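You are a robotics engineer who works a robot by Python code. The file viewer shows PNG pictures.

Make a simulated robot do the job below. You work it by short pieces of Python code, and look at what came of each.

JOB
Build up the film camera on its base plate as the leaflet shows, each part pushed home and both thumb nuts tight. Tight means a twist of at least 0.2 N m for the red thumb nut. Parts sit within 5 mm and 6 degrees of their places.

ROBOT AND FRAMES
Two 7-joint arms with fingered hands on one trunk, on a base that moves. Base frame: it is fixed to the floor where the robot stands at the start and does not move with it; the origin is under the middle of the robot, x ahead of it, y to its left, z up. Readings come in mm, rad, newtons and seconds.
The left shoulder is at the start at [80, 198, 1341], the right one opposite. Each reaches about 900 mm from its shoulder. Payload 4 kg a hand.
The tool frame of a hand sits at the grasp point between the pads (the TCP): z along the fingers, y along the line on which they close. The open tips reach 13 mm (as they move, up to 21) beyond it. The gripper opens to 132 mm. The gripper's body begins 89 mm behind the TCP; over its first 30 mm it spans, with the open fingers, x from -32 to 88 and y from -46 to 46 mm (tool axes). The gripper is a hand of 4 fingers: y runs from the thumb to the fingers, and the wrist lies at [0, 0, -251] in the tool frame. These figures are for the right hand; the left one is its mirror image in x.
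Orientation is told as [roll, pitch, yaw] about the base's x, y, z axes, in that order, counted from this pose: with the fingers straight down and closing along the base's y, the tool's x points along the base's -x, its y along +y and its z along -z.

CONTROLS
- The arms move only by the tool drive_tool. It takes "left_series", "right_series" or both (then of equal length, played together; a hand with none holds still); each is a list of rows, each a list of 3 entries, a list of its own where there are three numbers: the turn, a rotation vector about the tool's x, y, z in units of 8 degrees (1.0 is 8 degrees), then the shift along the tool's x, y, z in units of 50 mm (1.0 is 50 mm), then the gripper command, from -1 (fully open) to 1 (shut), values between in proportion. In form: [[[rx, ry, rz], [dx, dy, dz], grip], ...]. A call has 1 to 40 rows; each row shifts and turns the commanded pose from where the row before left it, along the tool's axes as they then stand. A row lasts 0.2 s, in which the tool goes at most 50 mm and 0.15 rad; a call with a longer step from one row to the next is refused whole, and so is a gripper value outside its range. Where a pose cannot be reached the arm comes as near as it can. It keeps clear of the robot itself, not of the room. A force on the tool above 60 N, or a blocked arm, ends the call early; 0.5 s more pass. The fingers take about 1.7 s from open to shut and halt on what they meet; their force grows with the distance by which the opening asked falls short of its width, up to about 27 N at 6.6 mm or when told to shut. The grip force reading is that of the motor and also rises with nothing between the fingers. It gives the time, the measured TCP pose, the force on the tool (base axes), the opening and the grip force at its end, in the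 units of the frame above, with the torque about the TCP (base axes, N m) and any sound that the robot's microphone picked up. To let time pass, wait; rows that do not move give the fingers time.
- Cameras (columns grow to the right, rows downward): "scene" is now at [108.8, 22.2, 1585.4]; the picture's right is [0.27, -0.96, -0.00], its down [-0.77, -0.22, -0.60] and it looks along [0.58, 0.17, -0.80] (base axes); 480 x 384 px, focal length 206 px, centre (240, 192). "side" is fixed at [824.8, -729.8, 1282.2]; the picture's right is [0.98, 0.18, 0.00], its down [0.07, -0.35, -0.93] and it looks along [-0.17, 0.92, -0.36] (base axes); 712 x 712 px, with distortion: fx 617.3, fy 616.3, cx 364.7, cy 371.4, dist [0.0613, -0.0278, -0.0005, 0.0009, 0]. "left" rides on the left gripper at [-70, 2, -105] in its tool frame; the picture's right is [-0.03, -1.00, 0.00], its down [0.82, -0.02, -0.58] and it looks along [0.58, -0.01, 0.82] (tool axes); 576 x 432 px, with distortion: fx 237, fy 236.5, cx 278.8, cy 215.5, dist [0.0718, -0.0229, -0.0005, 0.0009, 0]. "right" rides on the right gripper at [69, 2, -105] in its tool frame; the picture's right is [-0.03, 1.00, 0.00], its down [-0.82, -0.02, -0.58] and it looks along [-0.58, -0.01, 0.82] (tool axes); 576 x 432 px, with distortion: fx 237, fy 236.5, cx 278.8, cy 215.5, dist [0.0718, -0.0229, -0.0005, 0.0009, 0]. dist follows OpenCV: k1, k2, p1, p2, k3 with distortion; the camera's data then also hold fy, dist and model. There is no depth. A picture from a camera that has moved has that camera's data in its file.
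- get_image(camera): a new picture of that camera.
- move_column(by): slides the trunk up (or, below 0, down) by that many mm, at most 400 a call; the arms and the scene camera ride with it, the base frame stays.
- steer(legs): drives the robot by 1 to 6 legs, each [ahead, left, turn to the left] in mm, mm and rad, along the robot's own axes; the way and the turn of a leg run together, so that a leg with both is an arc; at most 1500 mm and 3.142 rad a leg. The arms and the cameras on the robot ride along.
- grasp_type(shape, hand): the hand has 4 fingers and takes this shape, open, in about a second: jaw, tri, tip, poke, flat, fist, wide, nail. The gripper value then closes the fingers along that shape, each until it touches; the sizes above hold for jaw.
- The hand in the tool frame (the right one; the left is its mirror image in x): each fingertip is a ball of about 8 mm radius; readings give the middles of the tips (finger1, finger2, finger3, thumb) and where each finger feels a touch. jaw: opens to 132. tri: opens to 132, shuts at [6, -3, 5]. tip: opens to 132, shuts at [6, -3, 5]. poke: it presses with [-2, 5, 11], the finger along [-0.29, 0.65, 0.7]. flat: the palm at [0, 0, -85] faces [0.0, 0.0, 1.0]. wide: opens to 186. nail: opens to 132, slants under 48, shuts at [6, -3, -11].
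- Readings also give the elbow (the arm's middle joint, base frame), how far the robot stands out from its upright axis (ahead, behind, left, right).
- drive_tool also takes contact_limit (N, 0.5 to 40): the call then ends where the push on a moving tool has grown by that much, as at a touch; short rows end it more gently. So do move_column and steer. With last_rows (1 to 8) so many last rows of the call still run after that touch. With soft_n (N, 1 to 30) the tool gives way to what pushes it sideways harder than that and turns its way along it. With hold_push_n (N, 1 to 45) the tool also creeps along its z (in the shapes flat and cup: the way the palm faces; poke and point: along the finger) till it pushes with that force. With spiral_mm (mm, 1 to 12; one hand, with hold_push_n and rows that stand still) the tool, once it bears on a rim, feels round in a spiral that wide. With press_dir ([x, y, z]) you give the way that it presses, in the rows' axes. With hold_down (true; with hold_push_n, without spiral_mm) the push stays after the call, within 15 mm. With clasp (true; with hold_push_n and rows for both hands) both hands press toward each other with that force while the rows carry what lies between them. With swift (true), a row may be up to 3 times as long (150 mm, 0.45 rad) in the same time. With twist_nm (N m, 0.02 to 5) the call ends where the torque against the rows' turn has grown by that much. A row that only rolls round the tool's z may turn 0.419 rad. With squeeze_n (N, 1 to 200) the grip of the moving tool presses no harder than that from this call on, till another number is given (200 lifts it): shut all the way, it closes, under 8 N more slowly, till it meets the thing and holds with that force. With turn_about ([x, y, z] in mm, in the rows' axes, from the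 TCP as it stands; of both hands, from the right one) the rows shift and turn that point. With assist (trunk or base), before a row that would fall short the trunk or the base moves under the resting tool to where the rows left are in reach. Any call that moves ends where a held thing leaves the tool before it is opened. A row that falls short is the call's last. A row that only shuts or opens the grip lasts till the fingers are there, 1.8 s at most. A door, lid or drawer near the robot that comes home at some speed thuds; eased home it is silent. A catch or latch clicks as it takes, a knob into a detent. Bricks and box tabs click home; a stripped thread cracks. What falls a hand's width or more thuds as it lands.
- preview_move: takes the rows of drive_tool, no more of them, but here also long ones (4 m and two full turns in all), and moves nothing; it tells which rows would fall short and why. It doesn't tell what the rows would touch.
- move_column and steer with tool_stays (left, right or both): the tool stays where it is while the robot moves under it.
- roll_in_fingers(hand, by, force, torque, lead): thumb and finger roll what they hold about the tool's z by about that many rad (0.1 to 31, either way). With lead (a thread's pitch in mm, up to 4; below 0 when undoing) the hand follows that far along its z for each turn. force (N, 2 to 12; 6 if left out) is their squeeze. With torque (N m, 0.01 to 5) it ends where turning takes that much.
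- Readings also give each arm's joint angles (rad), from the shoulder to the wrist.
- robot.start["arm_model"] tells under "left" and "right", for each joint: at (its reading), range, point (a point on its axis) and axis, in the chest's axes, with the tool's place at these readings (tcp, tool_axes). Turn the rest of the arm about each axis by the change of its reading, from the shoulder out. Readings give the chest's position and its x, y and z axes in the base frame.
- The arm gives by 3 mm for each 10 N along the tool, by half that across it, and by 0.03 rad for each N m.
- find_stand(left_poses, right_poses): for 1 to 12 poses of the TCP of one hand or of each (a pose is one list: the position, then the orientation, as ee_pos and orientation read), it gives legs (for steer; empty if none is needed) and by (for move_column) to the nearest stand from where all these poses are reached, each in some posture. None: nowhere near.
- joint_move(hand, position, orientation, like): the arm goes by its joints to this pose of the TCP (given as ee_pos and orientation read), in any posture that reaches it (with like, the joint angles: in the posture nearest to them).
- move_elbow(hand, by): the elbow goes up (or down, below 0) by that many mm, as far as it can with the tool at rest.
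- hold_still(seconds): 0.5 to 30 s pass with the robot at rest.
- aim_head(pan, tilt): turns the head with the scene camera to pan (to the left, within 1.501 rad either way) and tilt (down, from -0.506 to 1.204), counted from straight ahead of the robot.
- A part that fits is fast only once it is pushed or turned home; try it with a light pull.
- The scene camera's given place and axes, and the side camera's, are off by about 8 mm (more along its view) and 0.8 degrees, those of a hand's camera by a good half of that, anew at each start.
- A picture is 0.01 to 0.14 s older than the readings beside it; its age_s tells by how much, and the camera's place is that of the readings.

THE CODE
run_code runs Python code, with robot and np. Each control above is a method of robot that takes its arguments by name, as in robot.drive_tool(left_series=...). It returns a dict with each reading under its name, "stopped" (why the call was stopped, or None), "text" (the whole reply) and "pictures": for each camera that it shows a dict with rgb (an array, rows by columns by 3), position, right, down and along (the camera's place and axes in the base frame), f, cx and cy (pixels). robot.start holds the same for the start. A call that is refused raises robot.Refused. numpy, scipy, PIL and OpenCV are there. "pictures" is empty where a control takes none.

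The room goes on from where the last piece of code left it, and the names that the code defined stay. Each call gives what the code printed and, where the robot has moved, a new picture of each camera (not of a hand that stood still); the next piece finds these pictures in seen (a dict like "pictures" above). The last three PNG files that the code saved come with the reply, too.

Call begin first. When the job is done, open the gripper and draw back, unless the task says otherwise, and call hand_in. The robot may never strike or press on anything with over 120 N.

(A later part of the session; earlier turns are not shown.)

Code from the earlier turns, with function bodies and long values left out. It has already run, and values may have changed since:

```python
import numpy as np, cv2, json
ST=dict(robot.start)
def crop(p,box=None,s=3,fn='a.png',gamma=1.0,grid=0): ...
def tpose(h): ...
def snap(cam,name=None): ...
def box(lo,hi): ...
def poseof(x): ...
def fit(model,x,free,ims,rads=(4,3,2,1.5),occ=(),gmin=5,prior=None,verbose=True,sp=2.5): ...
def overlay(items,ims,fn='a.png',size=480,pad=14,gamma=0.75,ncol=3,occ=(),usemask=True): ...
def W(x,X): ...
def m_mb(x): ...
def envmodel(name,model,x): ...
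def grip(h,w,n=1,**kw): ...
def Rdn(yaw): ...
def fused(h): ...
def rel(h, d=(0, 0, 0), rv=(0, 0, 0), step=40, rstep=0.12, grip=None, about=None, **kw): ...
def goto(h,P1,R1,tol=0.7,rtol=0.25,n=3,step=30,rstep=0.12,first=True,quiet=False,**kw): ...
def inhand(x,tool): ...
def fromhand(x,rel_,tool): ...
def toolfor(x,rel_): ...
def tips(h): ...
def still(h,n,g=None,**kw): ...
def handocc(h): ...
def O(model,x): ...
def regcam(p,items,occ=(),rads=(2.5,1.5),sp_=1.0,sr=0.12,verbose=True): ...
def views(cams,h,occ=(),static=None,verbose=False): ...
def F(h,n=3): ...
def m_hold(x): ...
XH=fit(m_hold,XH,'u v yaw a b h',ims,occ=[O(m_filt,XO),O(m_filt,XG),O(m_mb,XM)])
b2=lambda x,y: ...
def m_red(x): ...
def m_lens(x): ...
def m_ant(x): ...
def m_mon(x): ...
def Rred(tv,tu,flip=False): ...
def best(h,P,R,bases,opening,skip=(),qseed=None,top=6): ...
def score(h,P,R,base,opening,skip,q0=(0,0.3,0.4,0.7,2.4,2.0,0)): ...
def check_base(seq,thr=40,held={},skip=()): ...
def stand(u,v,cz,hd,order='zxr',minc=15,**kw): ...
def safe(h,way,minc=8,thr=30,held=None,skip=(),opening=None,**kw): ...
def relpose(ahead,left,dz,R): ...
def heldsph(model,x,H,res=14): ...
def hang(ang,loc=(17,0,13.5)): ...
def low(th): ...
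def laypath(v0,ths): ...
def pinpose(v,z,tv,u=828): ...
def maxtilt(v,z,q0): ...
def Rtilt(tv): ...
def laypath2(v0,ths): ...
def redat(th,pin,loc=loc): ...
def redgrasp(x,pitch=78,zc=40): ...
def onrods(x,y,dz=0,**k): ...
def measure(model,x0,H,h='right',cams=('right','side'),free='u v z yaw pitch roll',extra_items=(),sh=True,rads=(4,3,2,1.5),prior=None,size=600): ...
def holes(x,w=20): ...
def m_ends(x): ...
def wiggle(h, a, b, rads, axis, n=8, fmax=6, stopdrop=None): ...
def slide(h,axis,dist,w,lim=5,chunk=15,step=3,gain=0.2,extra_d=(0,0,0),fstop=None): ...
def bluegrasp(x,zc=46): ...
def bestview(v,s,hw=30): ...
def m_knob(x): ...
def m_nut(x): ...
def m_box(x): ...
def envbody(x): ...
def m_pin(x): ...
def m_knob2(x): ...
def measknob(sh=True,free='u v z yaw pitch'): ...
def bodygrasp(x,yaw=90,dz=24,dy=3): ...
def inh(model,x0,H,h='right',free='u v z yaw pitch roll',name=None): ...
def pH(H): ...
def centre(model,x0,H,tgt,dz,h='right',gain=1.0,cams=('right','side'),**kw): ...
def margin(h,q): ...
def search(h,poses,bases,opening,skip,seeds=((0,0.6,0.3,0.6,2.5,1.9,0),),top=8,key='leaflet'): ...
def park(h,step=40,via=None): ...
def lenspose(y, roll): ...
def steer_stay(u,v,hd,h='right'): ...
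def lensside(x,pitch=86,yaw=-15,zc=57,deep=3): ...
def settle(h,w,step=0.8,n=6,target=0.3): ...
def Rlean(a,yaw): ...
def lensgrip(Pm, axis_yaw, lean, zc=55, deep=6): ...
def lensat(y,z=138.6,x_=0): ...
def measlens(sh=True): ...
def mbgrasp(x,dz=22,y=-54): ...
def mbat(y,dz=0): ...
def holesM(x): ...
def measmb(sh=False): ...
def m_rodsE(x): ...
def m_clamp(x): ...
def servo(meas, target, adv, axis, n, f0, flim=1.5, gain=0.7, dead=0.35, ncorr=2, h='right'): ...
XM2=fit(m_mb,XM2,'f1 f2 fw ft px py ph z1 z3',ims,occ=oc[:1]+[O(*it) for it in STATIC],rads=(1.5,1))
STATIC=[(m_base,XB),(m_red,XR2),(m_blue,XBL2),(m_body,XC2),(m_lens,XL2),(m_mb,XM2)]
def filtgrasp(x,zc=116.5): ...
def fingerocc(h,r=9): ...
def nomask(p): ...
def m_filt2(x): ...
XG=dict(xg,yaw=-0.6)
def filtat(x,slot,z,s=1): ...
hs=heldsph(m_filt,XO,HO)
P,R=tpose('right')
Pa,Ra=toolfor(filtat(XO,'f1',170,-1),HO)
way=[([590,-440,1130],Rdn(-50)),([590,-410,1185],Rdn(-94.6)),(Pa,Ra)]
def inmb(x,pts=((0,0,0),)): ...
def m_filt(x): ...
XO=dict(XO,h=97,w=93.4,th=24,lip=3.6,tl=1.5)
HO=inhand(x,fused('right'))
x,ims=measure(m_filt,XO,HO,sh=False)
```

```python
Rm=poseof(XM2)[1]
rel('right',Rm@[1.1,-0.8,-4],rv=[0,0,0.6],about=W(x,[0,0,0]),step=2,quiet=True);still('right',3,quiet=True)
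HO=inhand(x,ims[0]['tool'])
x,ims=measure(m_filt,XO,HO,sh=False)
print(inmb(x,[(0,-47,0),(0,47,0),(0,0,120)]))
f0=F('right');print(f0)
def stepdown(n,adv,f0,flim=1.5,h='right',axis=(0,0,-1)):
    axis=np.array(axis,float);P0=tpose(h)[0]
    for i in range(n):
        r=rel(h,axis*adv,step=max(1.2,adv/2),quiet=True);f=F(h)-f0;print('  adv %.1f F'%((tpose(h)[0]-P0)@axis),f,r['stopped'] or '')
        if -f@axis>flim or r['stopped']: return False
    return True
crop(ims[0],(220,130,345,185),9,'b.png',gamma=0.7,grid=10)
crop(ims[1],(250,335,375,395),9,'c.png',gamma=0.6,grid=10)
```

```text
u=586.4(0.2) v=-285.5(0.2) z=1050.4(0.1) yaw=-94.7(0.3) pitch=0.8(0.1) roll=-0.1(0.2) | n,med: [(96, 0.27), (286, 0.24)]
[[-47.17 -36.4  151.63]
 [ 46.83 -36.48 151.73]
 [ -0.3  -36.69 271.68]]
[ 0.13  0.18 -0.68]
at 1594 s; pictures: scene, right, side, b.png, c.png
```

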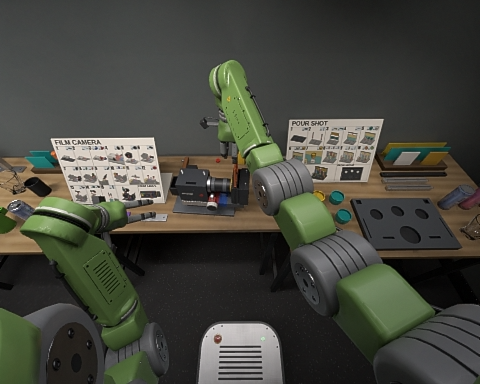

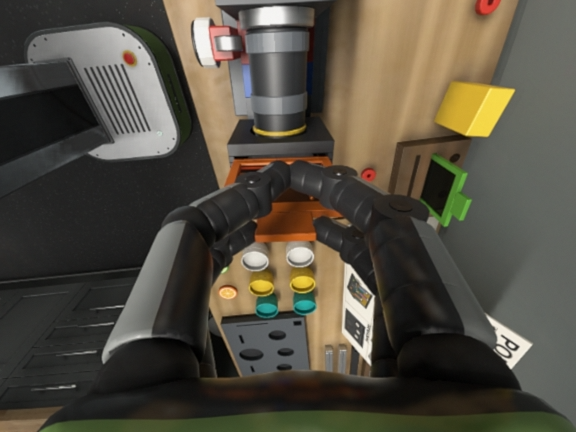

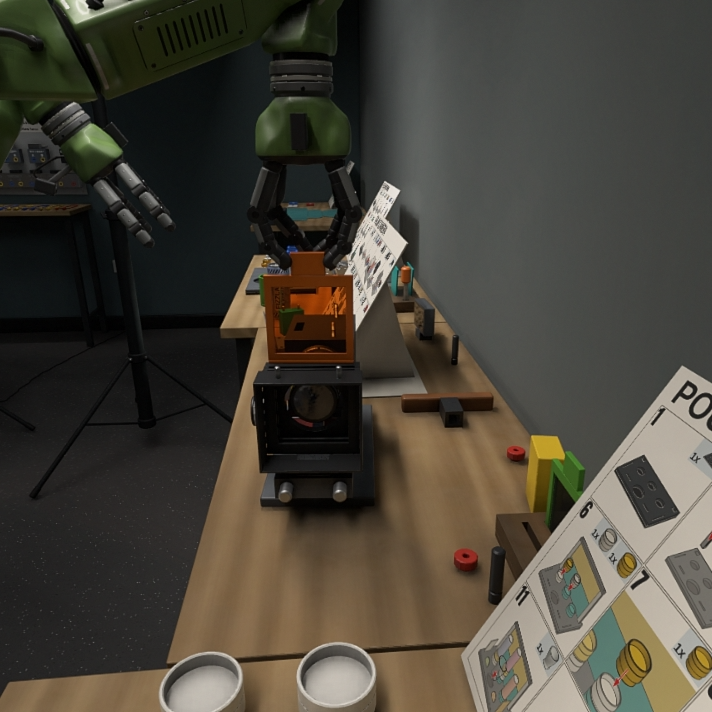

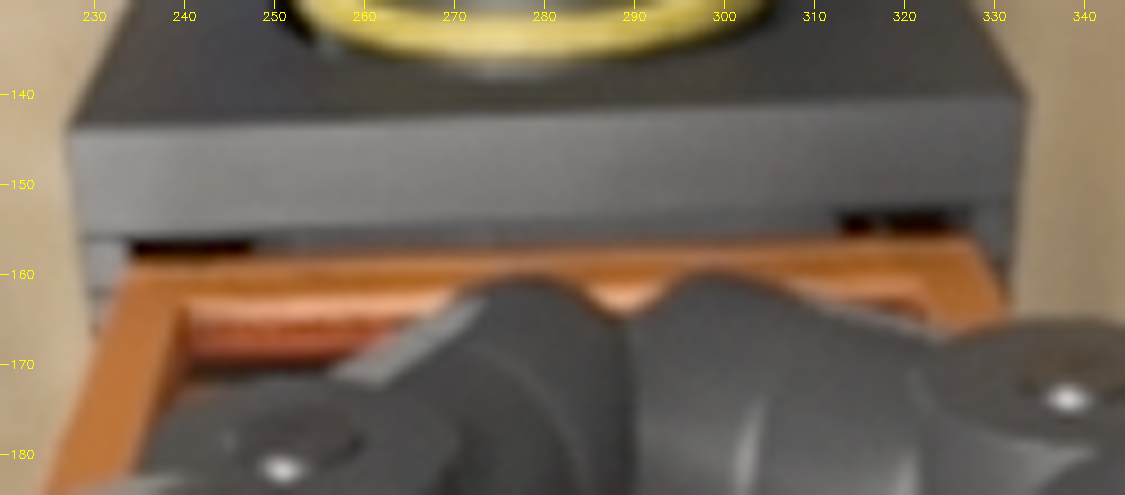

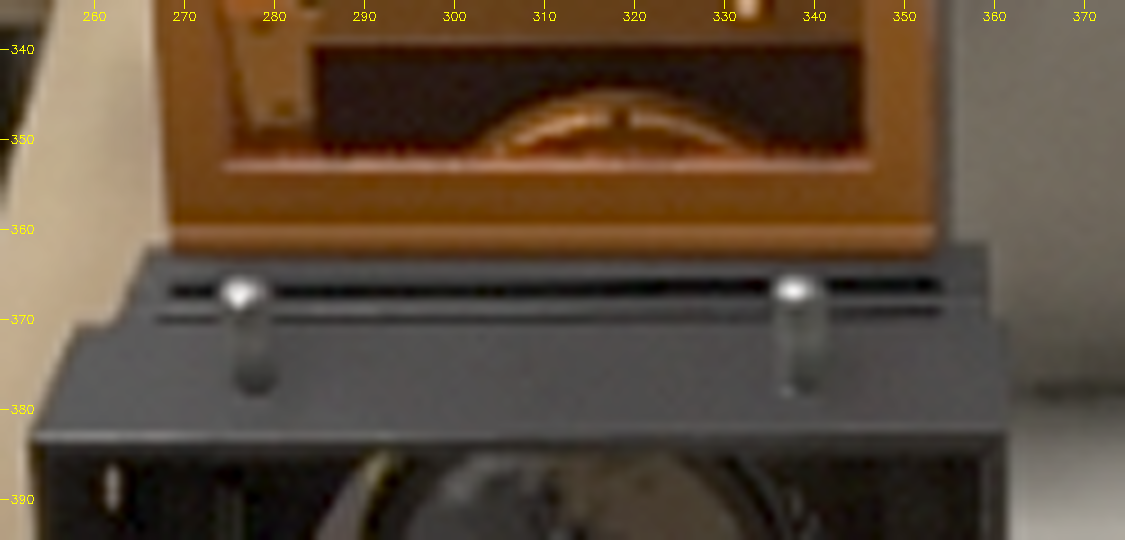

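```python
rel('right',Rm@[0.3,-0.4,-1.5],quiet=True)
ok=stepdown(10,1.7,f0,1.3)
x,ims=measure(m_filt,XO,HO,sh=False)
print(inmb(x,[(0,-47,0),(0,47,0),(0,0,120)]));tips('right')
crop(ims[0],(220,130,345,185),9,'b.png',gamma=0.7,grid=10)
crop(ims[1],(250,335,375,395),9,'c.png',gamma=0.6,grid=10)
```

```text
adv 2.3 F [ 0.14 -0.06 -0.04] 
  adv 3.7 F [-0.31 -0.2   0.28] 
  adv 6.2 F [-0.27 -0.01  0.04] 
  adv 8.0 F [-0.18 -0.18  0.02] 
  adv 8.3 F [-0.32 -0.56 -0.04] 
  adv 9.7 F [-0.25 -0.33  0.26] 
  adv 12.8 F [-0.2  -0.14 -0.09] 
  adv 13.2 F [ 0.   -0.22  0.45] 
  adv 15.9 F [-0.12  0.4   0.07] 
  adv 16.3 F [-0.12 -0.17  0.24] 
u=587.8(0.3) v=-287.3(0.9) z=1032.9(0.2) yaw=-95.1(0.8) pitch=-0.6(0.5) roll=0.1(0.3) | n,med: [(44, 0.28), (214, 0.43)]
[[-45.6  -37.84 133.96]
 [ 48.4  -38.72 134.39]
 [  0.87 -35.59 254.14]]
tips [[17.3, 7.7, 4.2], [-17.9, 23.2, 5.1], [-18.3, -22.8, 5.2], [19.5, -2.3, 4.8]] touch None
at 1619 s; pictures: scene, right, side, b.png, c.png
```

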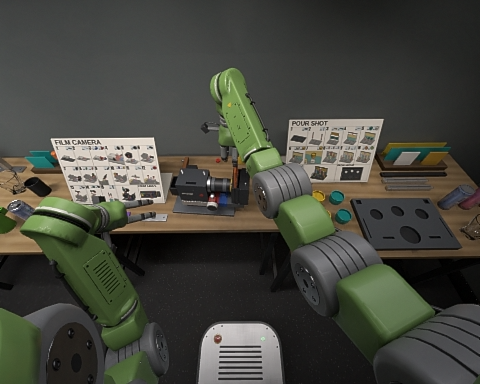

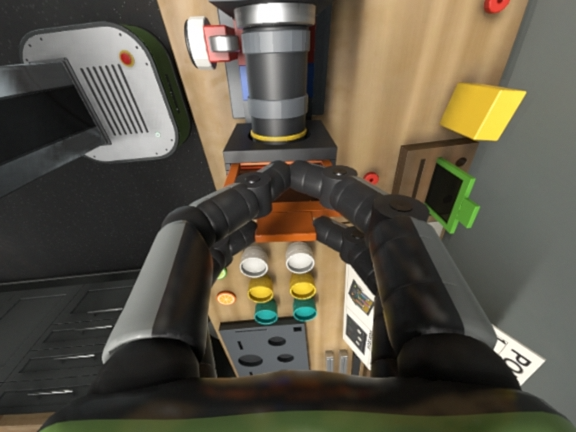

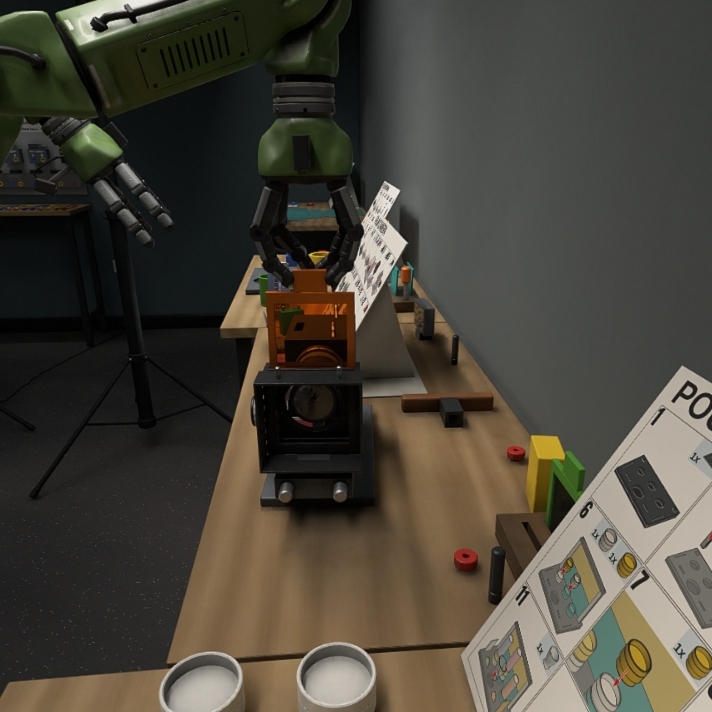

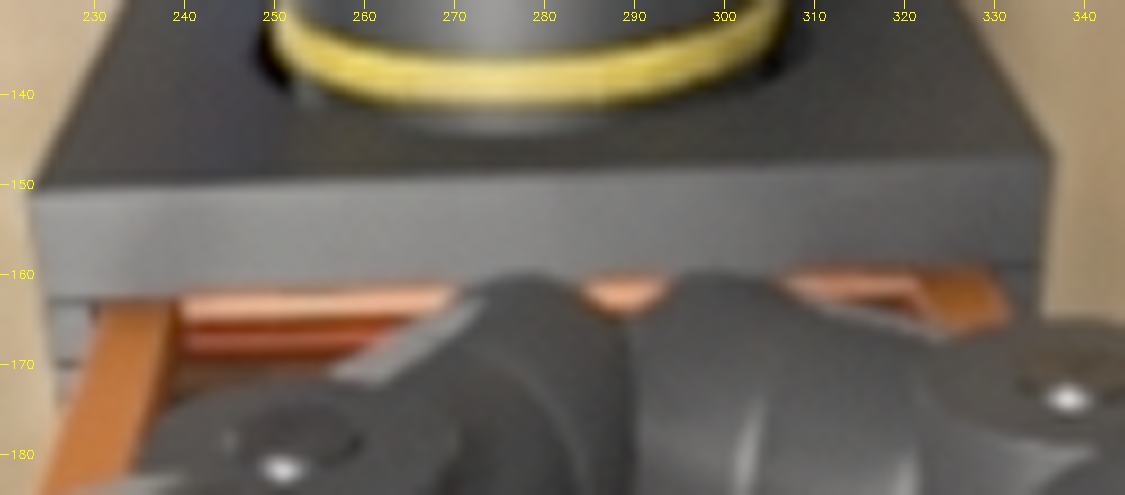

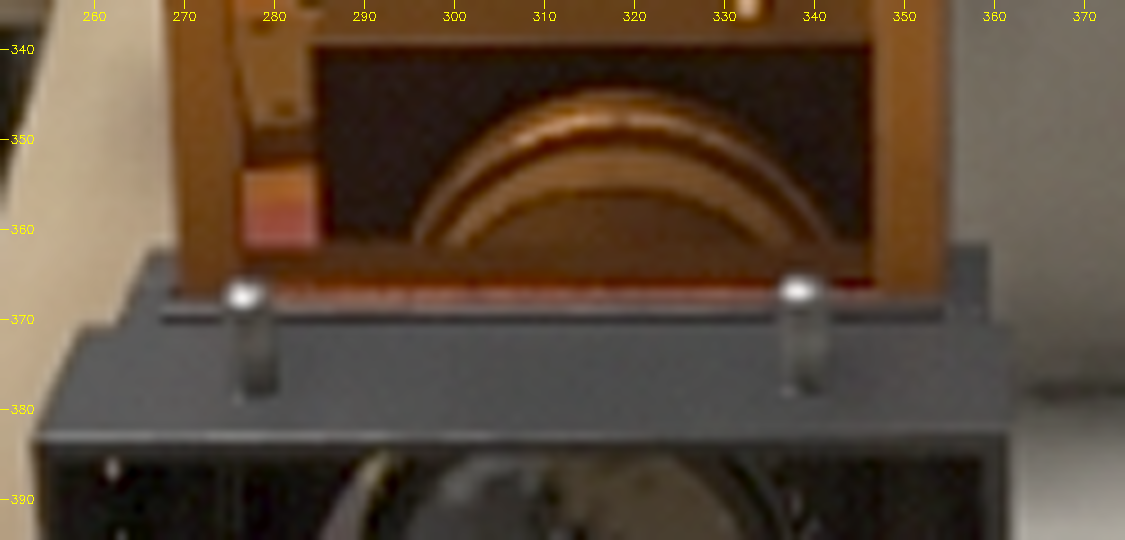

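```python
ST.pop('heard',None)
rel('right',Rm@[-0.6,-0.4,-2],quiet=True)
ok=slide('right',[0,0,-1],72,0.7,lim=3,chunk=12,step=3)
def hb(x0,H): return fromhand(x0,H,fused('right'))
print(inmb(hb(XO,HO),[(0,0,0),(0,0,120)]));tips('right')
```

```text
adv 10.9 ax 0.2 lat [-0.16  0.11  0.  ] M [-0.01 -0.03  0.  ] op 6.5 
  adv 23.9 ax 0.1 lat [-0.15 -0.16  0.  ] M [-0.    0.03 -0.03] op 6.5 
  adv 36.6 ax 0.4 lat [0.17 0.05 0.  ] M [ 0.03 -0.01 -0.02] op 6.5 
  adv 48.8 ax 0.2 lat [-0.33  0.21  0.  ] M [-0.01  0.05  0.02] op 6.5 
  adv 61.5 ax -0.1 lat [-0.44 -0.28  0.  ] M [-0.02  0.04  0.05] op 6.5 
  adv 71.2 ax 0.1 lat [ 0.29 -0.25  0.  ] M [ 0.01 -0.    0.02] op 6.5 
[[  0.57 -37.42  59.07]
 [  0.39 -37.54 179.07]]
tips [[17.3, 7.7, 4.2], [-17.9, 23.2, 5.1], [-18.3, -22.8, 5.2], [19.5, -2.3, 4.8]] touch None
at 1637 s; pictures: scene, right, side
```

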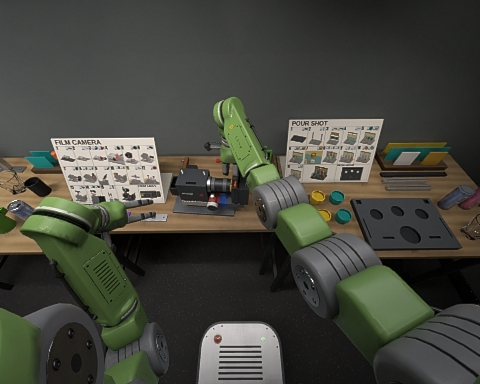

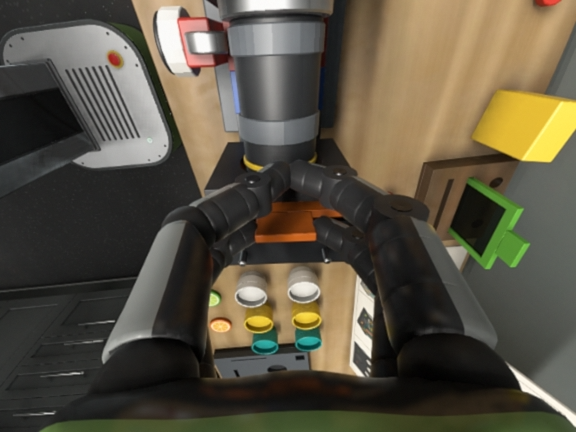

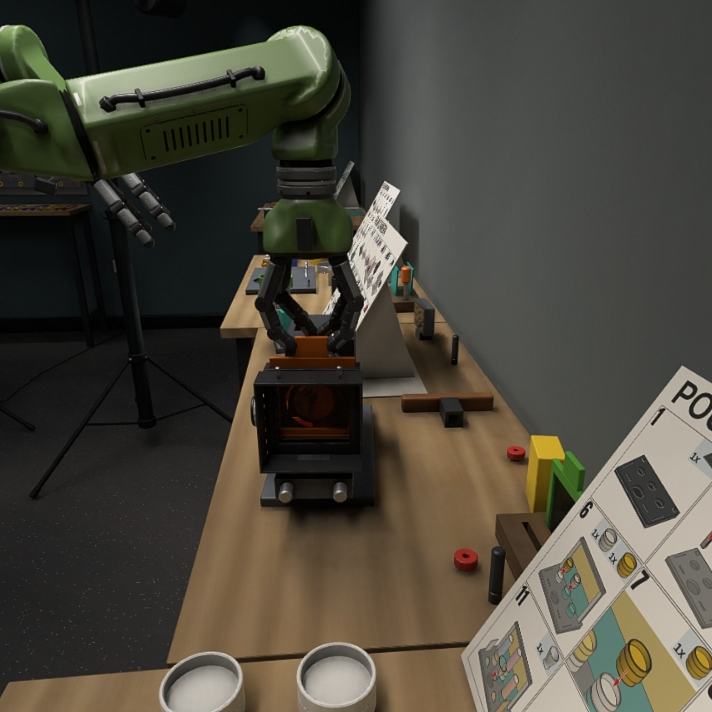

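```python
f0=F('right')
ok=stepdown(10,1.5,f0,3.0)
print(inmb(hb(XO,HO),[(0,0,0),(0,0,120)]));tips('right');print(ST.get('heard'))
s=snap('side');crop(s,(240,320,380,480),6,'c.png',gamma=0.6,grid=10)
```

```text
adv 3.3 F [-0.17 -0.25 -0.05] 
  adv 3.8 F [ 0.3  -0.69 -0.38] 
  adv 5.6 F [ 0.3  -0.78 -0.09] 
  adv 6.6 F [ 0.37 -0.66 -0.33] 
  adv 7.2 F [-0.06 -0.38 -0.03] 
  adv 8.3 F [-0.13 -0.74  0.94] 
  adv 9.5 F [-0.47 -1.31  3.22] 
[[  0.57 -37.59  50.12]
 [  0.42 -37.57 170.12]]
tips [[17.3, 7.7, 4.2], [-17.9, 23.2, 5.1], [-17.9, -24.3, 5.2], [19.5, -2.3, 4.8]] touch None
None
at 1654 s; pictures: scene, right, side, c.png
```

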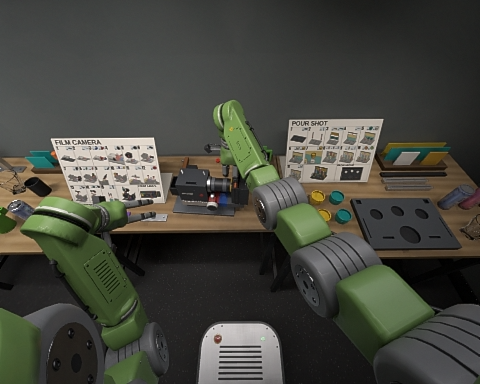

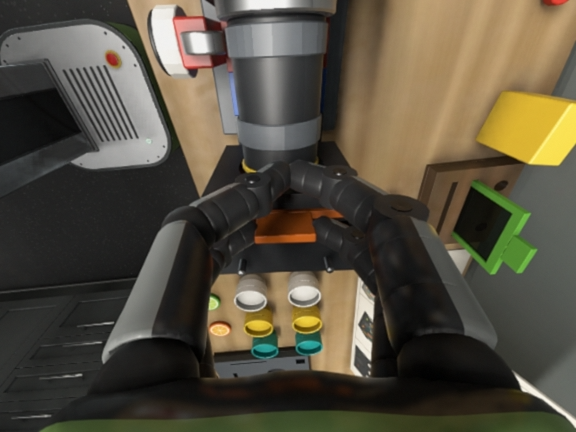

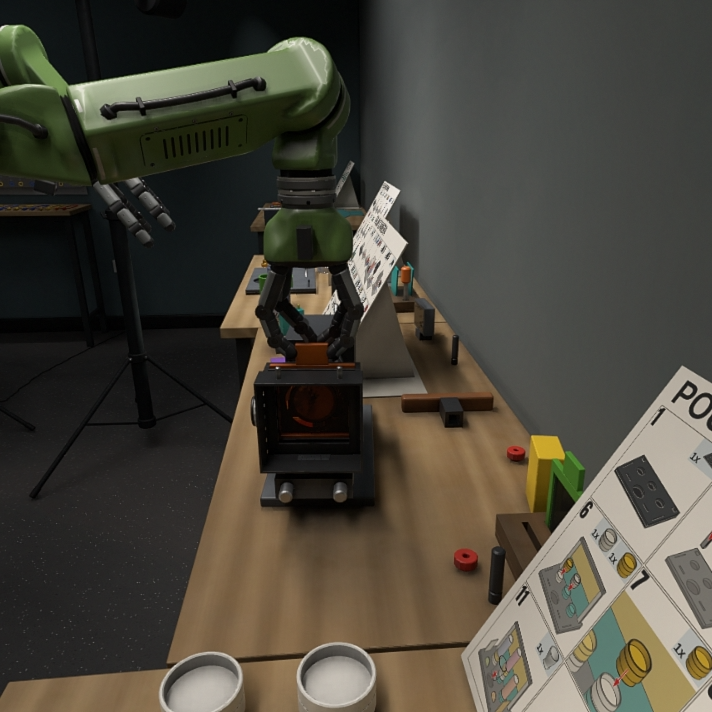

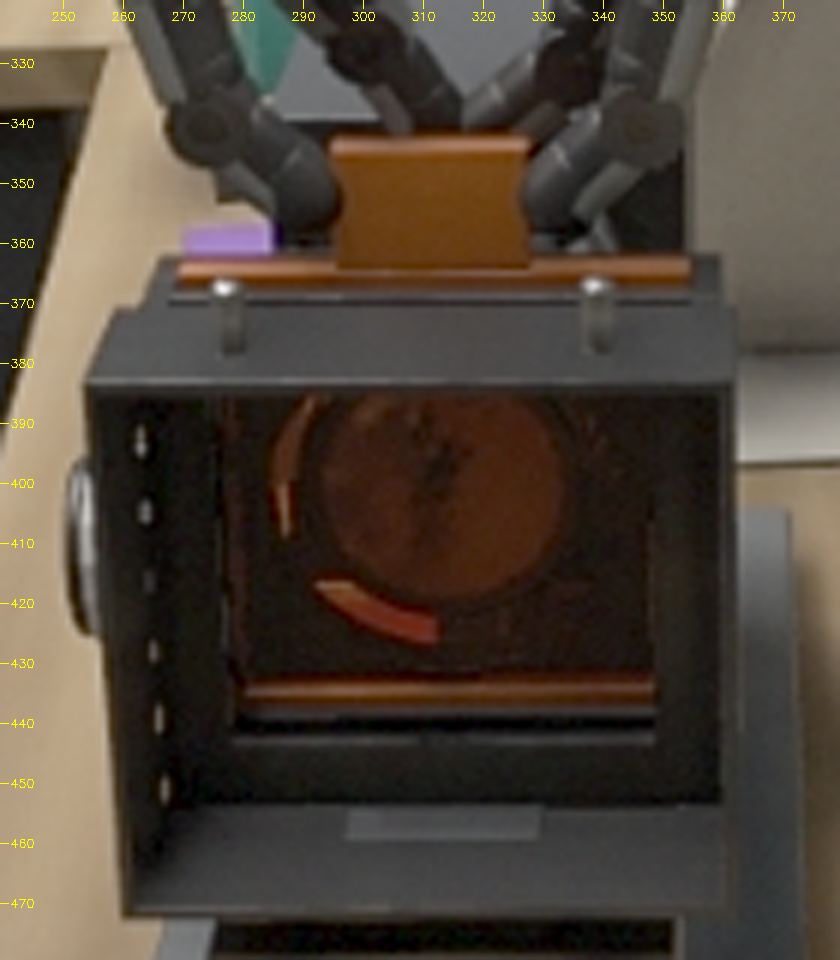

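```python
rel('right',Rm@[-0.3,0,0],quiet=True) if 0 else None
ok=stepdown(7,1.0,f0,9.0)
print(inmb(hb(XO,HO),[(0,0,0),(0,0,120)]));tips('right');print(ST.get('heard'))
s=snap('side');crop(s,(240,320,380,480),6,'c.png',gamma=0.6,grid=10)
```

```text
adv 0.1 F [-0.09 -0.79  3.58] 
  adv 0.5 F [ 0.08 -1.19  6.35] 
  adv 0.5 F [-1.02 -1.6   7.06] 
  adv 0.8 F [-0.71 -1.26  8.34] 
  adv 0.8 F [-0.72 -1.23  8.43] 
  adv 2.1 F [-0.34 -1.09  9.66] 
[[  1.51 -36.84  48.1 ]
 [  0.77 -36.51 168.09]]
tips [[17.3, 7.7, 4.2], [-17.9, 23.2, 5.1], [-18.1, -24.5, 5.0], [19.5, -2.3, 4.8]] touch None
None
at 1667 s; pictures: scene, side, c.png
```

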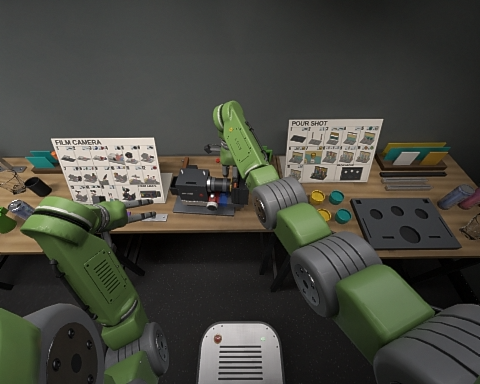

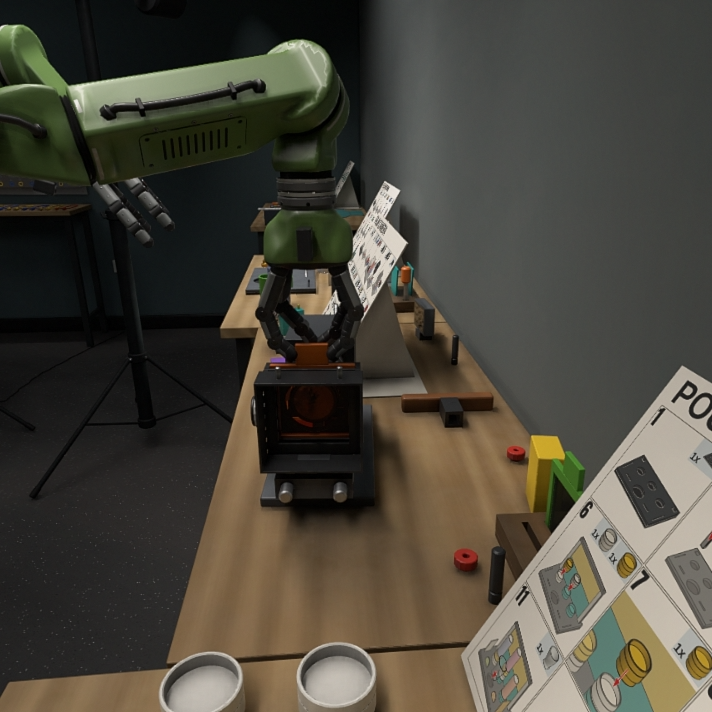

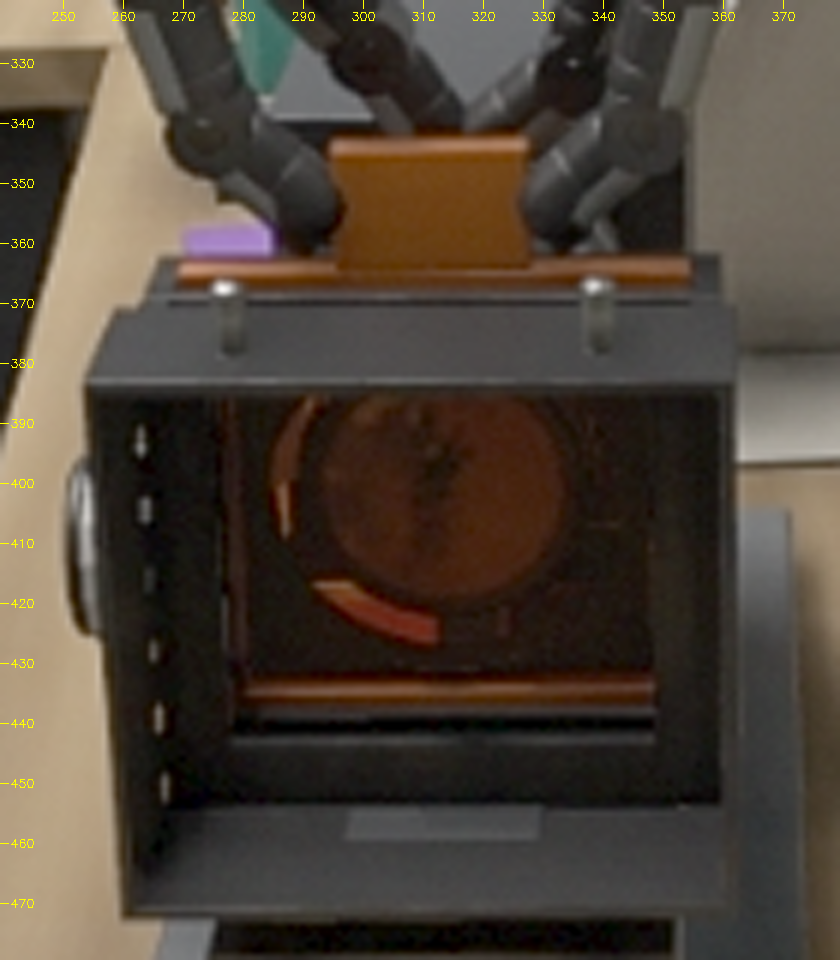

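```python
rel('right',[0,0,3.5],step=2,quiet=True);print(F('right'))
grip('right',46,n=2,squeeze_n=200,quiet=True);tips('right')
rel('right',[0,0,35],step=6,quiet=True)
XO2=filtat(XO,'f1',51,-1)
ims,oc=views(['right','side'],'right')
x=fit(m_filt,XO2,'u v z',ims,occ=oc+[O(*it) for it in STATIC],rads=(2,1.5,1),prior=dict(u=1,v=1,z=3));print(inmb(x))
xm=fit(m_mb,XM2,'u v yaw',ims,occ=oc+[O(m_filt,x)]+[O(*it) for it in STATIC[:-1]],rads=(2,1.5,1),prior=dict(u=1,v=1,yaw=1))
overlay([(m_filt,x)],ims,size=600,occ=oc+[O(*it) for it in STATIC])
```

```text
[-0.06 -1.06  5.15]
tips [[18.2, 31.3, 4.7], [-18.0, 30.9, 5.5], [-17.9, -31.5, 6.2], [18.4, -30.8, 5.5]] touch None
u=586.7(0.2) v=-285.0(0.2) z=950.0(0.2) | n,med: [(53, 0.27), (140, 0.36)]
[[  0.34 -37.06  51.3 ]]
u=589.3(0.2) v=-248.3(0.1) yaw=-4.6(0.2) | n,med: [(213, 0.33), (482, 0.27)]
at 1676 s; pictures: scene, right, side, a.png
```

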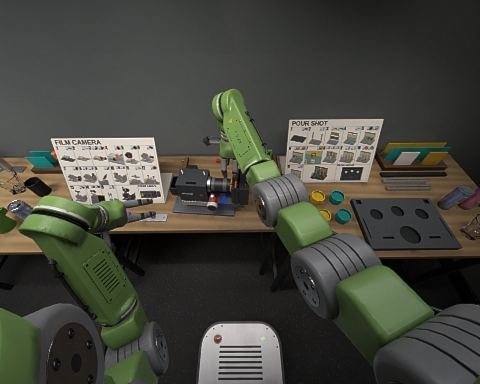

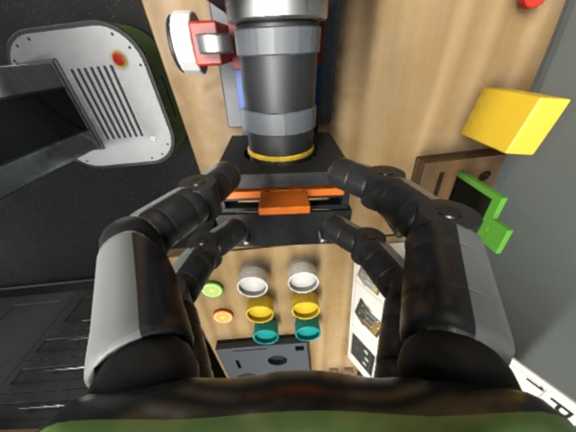

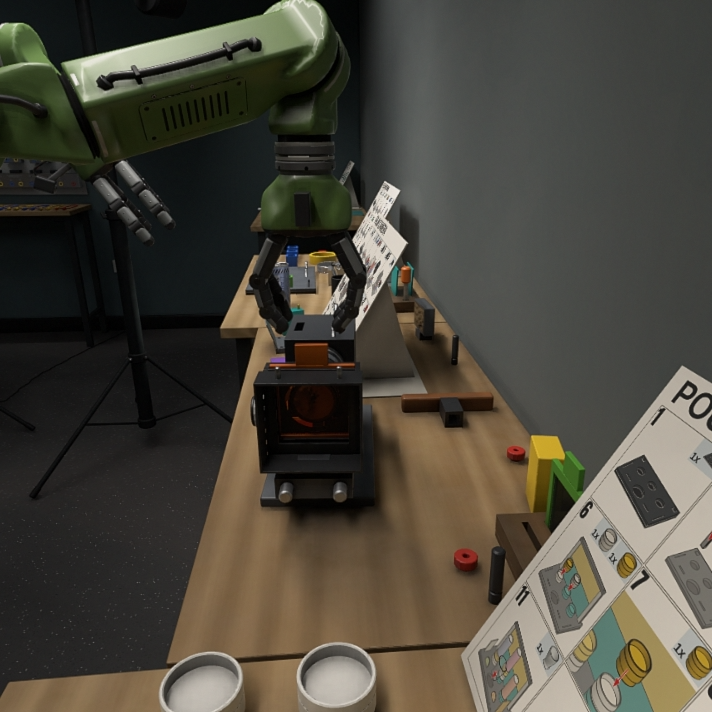

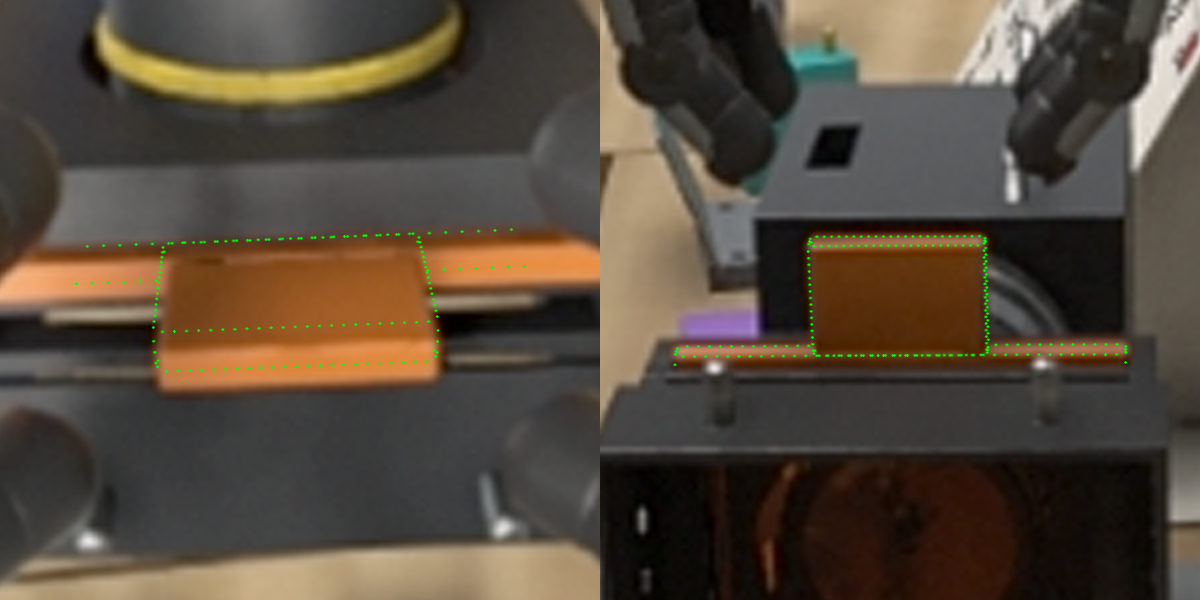

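```python
XO2=filtat(XO,'f1',51.3,-1)
grip('right',2,n=2,quiet=True);tips('right')
Pp=W(XO2,[0,0,121])+Rm@[0,-0.7,0];Rp=Rdn(-94.6)
goto('right',Pp-Rp@[-18,0,15.5]+[0,0,3],Rp,step=4,n=1)
f0=F('right');ST.pop('heard',None)
stepdown(4,1.5,f0,1.5);print('tip z in mb',inmb(dict(XO2),[(0,0,0)]),(tpose('right')[0][2]-15.5)-XM2['z'])
stepdown(8,1.0,f0,14);print(ST.get('heard'));tips('right')
s=snap('side');crop(s,(240,320,380,480),6,'c.png',gamma=0.6,grid=10)
rel('right',[0,0,25],step=5,quiet=True)
```

```text
tips [[17.5, 6.7, 4.8], [-18.3, 5.9, 4.2], [-17.2, -3.7, 5.1], [19.1, -2.3, 4.2]] touch None
right at [ 587.91 -266.85 1089.04] err [-0.16 -0.87  0.47] [-0.01 -0.01  0.07] F [ 0.48 -0.14  0.4 ] q [-0.39  0.98  0.2   0.63  2.33  2.26  2.79] chestz 1433.3
  adv 2.0 F [0.06 0.27 0.01] 
  adv 2.9 F [0.01 0.47 0.07] 
  adv 1.9 F [0.08 0.5  2.25] 
tip z in mb [[  0.   -37.03  51.3 ]] 172.65309575835215
  adv 0.1 F [-0.21  0.89  4.31] 
  adv 0.2 F [0.46 0.19 5.61] 
  adv 1.4 F [0.3  0.37 7.34] 
  adv 1.5 F [ 0.72 -0.12  8.82] 
  adv 1.6 F [ 0.55  0.14 10.72] 
  adv 1.6 F [ 0.26  0.59 10.45] 
  adv 1.7 F [-0.01  0.14 12.41] 
  adv 1.8 F [-0.24  0.46 14.13] 
None
tips [[17.5, 6.7, 4.8], [-17.9, 5.7, 4.0], [-18.2, -2.7, 3.9], [19.1, -2.3, 4.2]] touch None
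at 1697 s; pictures: scene, right, side, c.png
```

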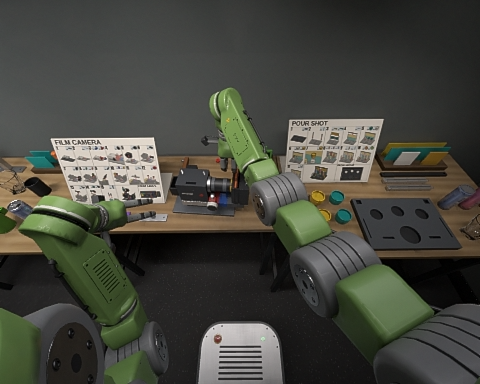

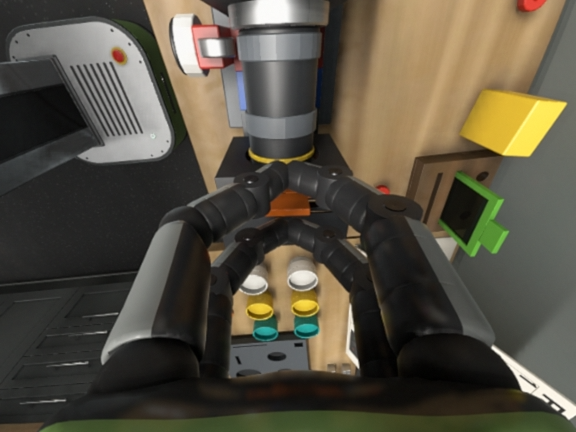

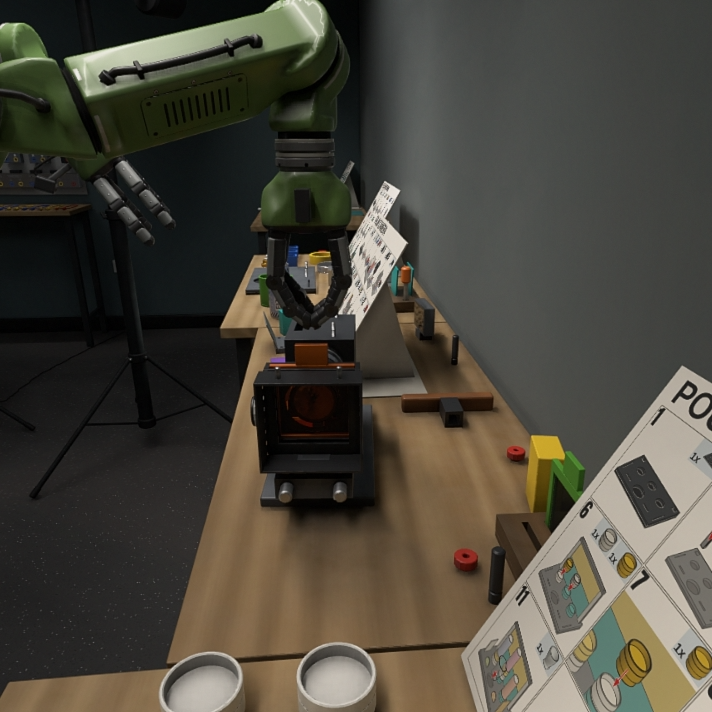

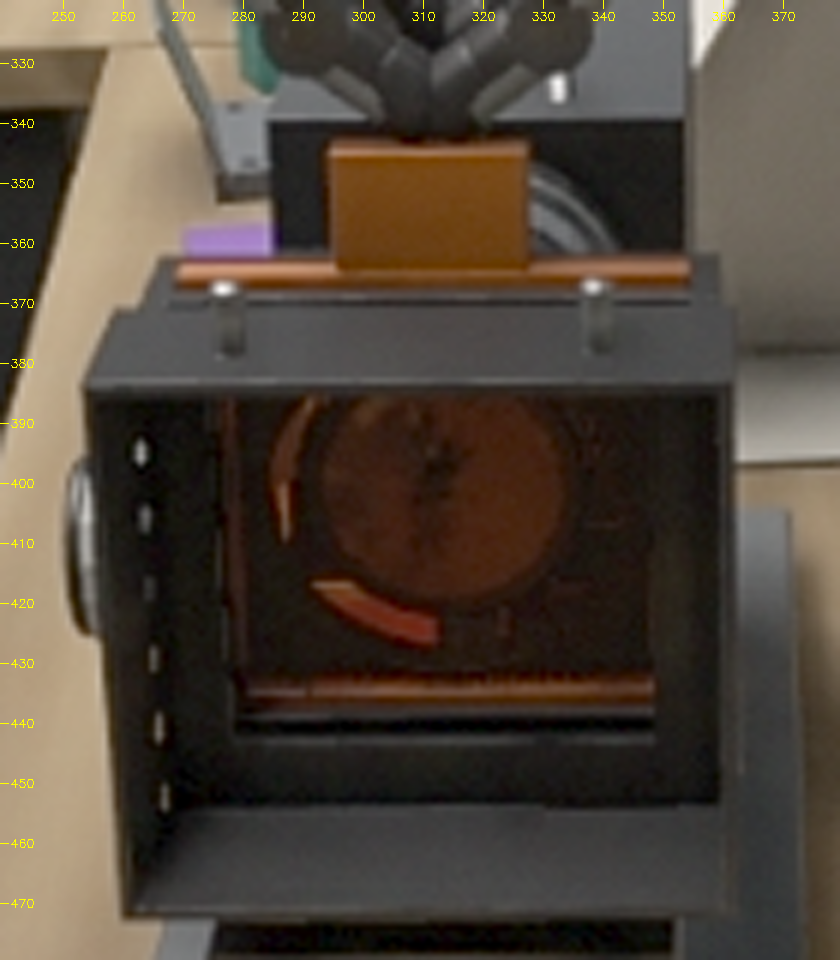

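```python
envmodel('orange',m_filt,XO2)
grip('right',52,n=1,quiet=True)
P,R=tpose('right')
safe('right',[(P+[0,0,15],R),([590,-400,1120],Rdn(-70)),([600,-450,1085],Rdn(0))],step=30,quiet=True)
XG=dict(XO,u=XG['u'],v=XG['v'],z=864+5.5,yaw=-0.6,pitch=0,roll=0)
stand(168,-223,1430,0,'x')
def filtgrasp(x,zc=110.5):
    Pm,Rm=poseof(x);R=Rm@Rdn(0);return W(x,[0,0,zc])-R@[-18,0,5],R
Pg,Rg=filtgrasp(XG);print(Pg)
safe('right',[(Pg+[0,0,35],Rg)],step=15,quiet=True)
goto('right',Pg+[0,0,35],Rg,n=1,first=False)
p=snap('right','FG1');sd=regcam(snap('side'),STATIC,[handocc('right')])
x=fit(m_filt,XG,'u v z yaw',[p,sd],rads=(3,2,1.5,1),occ=[handocc('right'),O(m_hold,dict(XH,u=XH['u']+2.8))],prior=dict(u=3,v=3,z=3,yaw=1))
overlay([(m_filt,x)],[p,sd],'c.png',size=600,usemask=False,occ=[O(m_hold,XH)])
```

```text
check right IKfail [] near {} q_end [-0.09  0.7   0.67  0.42  2.34  2.24  0.84]
base check {('right', 'wall'): 29}
stand (array([ 166.54, -227.23,    0.  ]), np.float64(-0.2864788975654119)) 1432.8
[ 818.87 -419.6   985.  ]
check right IKfail [] near {'wall': (25, 0, 'cam'), 'green': (21, 0, 'finger')} q_end [-0.02  0.57  0.62  0.52  2.41  2.12  0.86]
right at [ 819.3  -419.15 1019.09] err [-0.44 -0.45  0.91] [ 0.02 -0.03 -0.15] F [-0.6  0.8  0.4] q [-0.02  0.58  0.61  0.53  2.41  2.13  0.86] chestz 1433.6
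reg side [ 0.14  0.22  0.8  -0.05  0.09 -0.08] 1212
u=837.0(0.2) v=-419.4(0.3) z=869.1(0.4) yaw=-0.7(0.2) | n,med: [(121, 0.25), (118, 0.44)]
at 1708 s; pictures: scene, right, left, side, c.png
```

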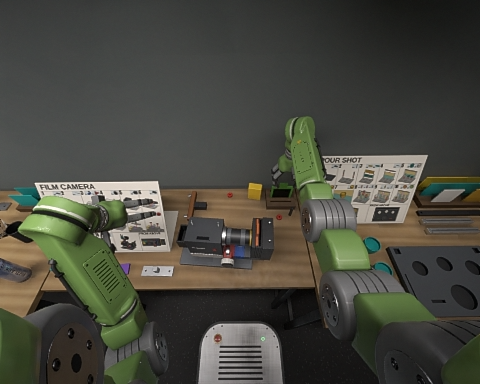

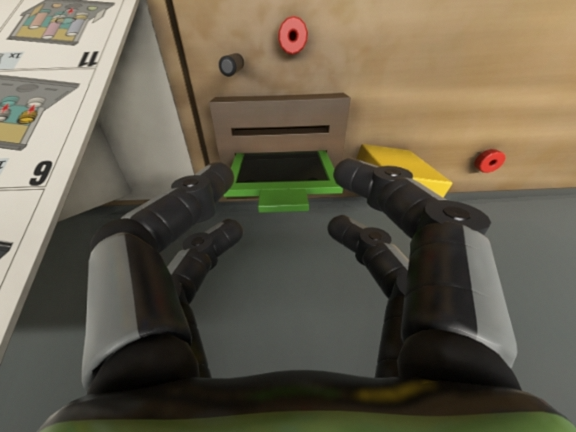

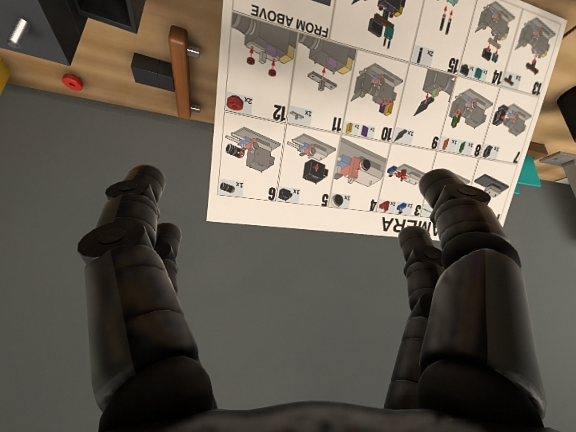

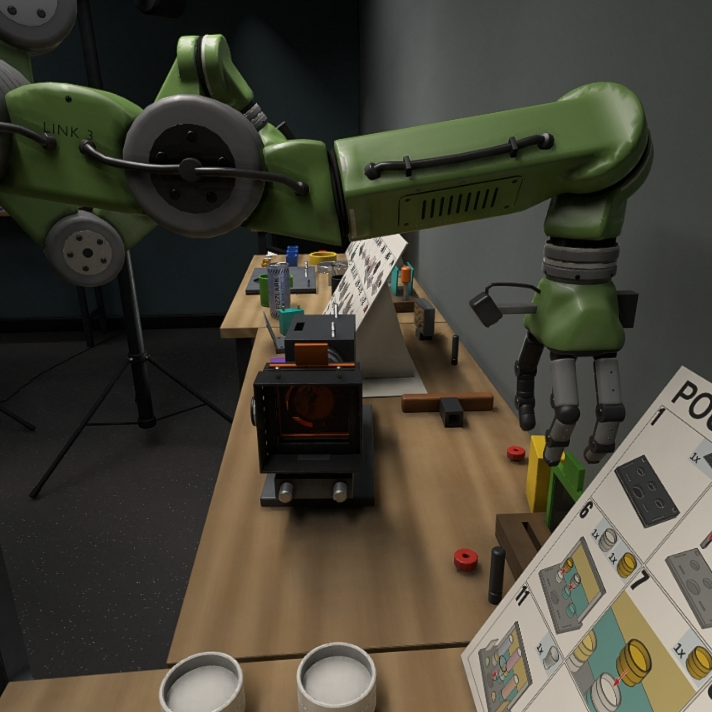

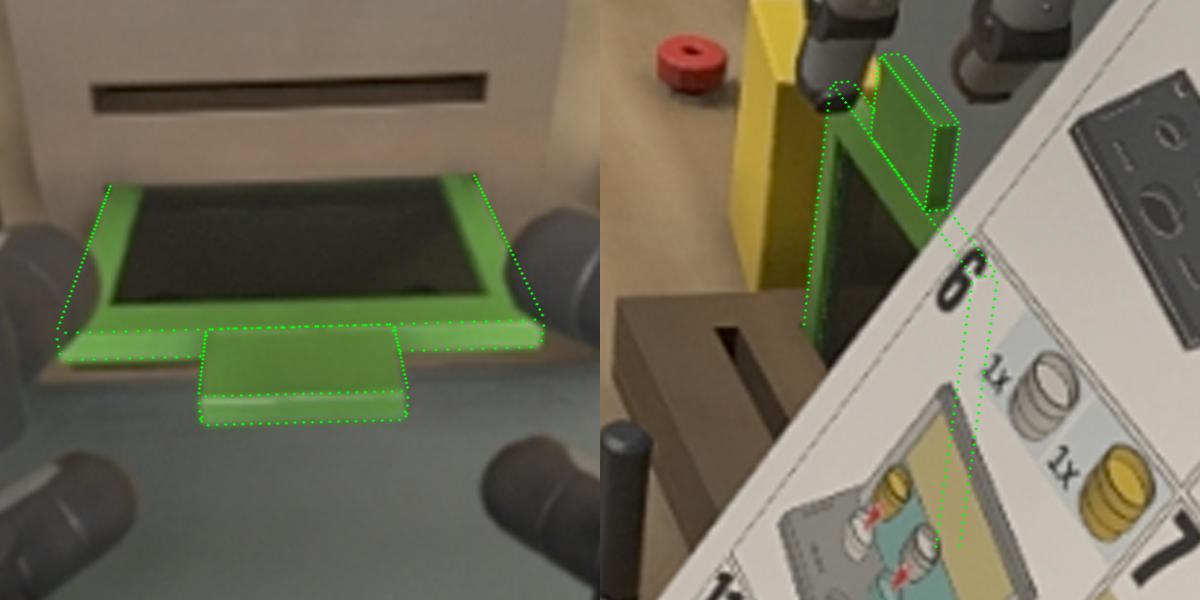

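```python
XG=dict(x)
Pg,Rg=filtgrasp(XG,111.5)
goto('right',Pg+[0,0,12],Rg,step=10,n=1)
goto('right',Pg,Rg,step=4,n=1,contact_limit=3)
p=snap('right','FG2');sd=regcam(snap('side'),STATIC,[handocc('right')])
x=fit(m_filt,XG,'u v z yaw',[p,sd],rads=(2,1.5,1),occ=[handocc('right'),O(m_hold,XH)],prior=dict(u=3,v=3,z=3,yaw=1))
P,R=fused('right');c=R.T@(W(x,[0,0,111.5])-P);print('tab centre in tool',c)
if abs(c[0]+18)<1.2 and abs(c[1])<2.5:
    r=grip('right',None,n=2,squeeze_n=8,quiet=True);tips('right')
    r=grip('right',None,n=2,squeeze_n=10,quiet=True);PRg=fused('right');HG=inhand(x,PRg)
    r=rel('right',[0,0,10],step=3,quiet=True);r=still('right',6,quiet=True);tips('right');print(F('right'))
p=snap('right');sd=snap('side')
crop(p,(190,130,390,280),5,'a.png',gamma=0.8,grid=10)
crop(sd,(520,420,640,540),8,'b.png',gamma=0.7,grid=10)
```

```text
right at [ 819.27 -418.84  997.7 ] err [-0.28 -0.38 -0.1 ] [0.05 0.02 0.19] F [ 0.08 -0.44  0.  ] q [-0.02  0.59  0.55  0.54  2.45  2.06  0.91] chestz 1433.6
right at [ 819.27 -418.88  985.09] err [-0.28 -0.34  0.51] [ 0.02 -0.31  0.13] F [0.49 0.27 0.1 ] q [-0.02  0.61  0.5   0.53  2.47  2.02  0.93] chestz 1433.6
reg side [ 0.25  0.31  0.89 -0.05  0.09 -0.07] 1212
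u=836.9(0.3) v=-419.6(0.3) z=868.9(0.5) yaw=-0.7(0.3) | n,med: [(66, 0.26), (51, 0.43)]
tab centre in tool [-17.62  -0.46   4.64]
tips [[18.7, 4.6, 4.5], [-18.7, 23.9, 5.2], [-17.1, -23.2, 4.9], [19.8, -6.5, 5.0]] touch [None, [-17.4, 18.6, 5.2], [-18.2, -18.0, 5.4], None]
tips [[18.7, 4.6, 4.5], [-18.7, 23.9, 5.2], [-17.1, -23.2, 4.9], [19.8, -6.5, 5.0]] touch [None, [-17.9, 18.2, 5.9], [-18.1, -18.6, 5.0], None]
[-0.04  0.03 -0.57]
at 1725 s; pictures: scene, right, side, a.png, b.png
```

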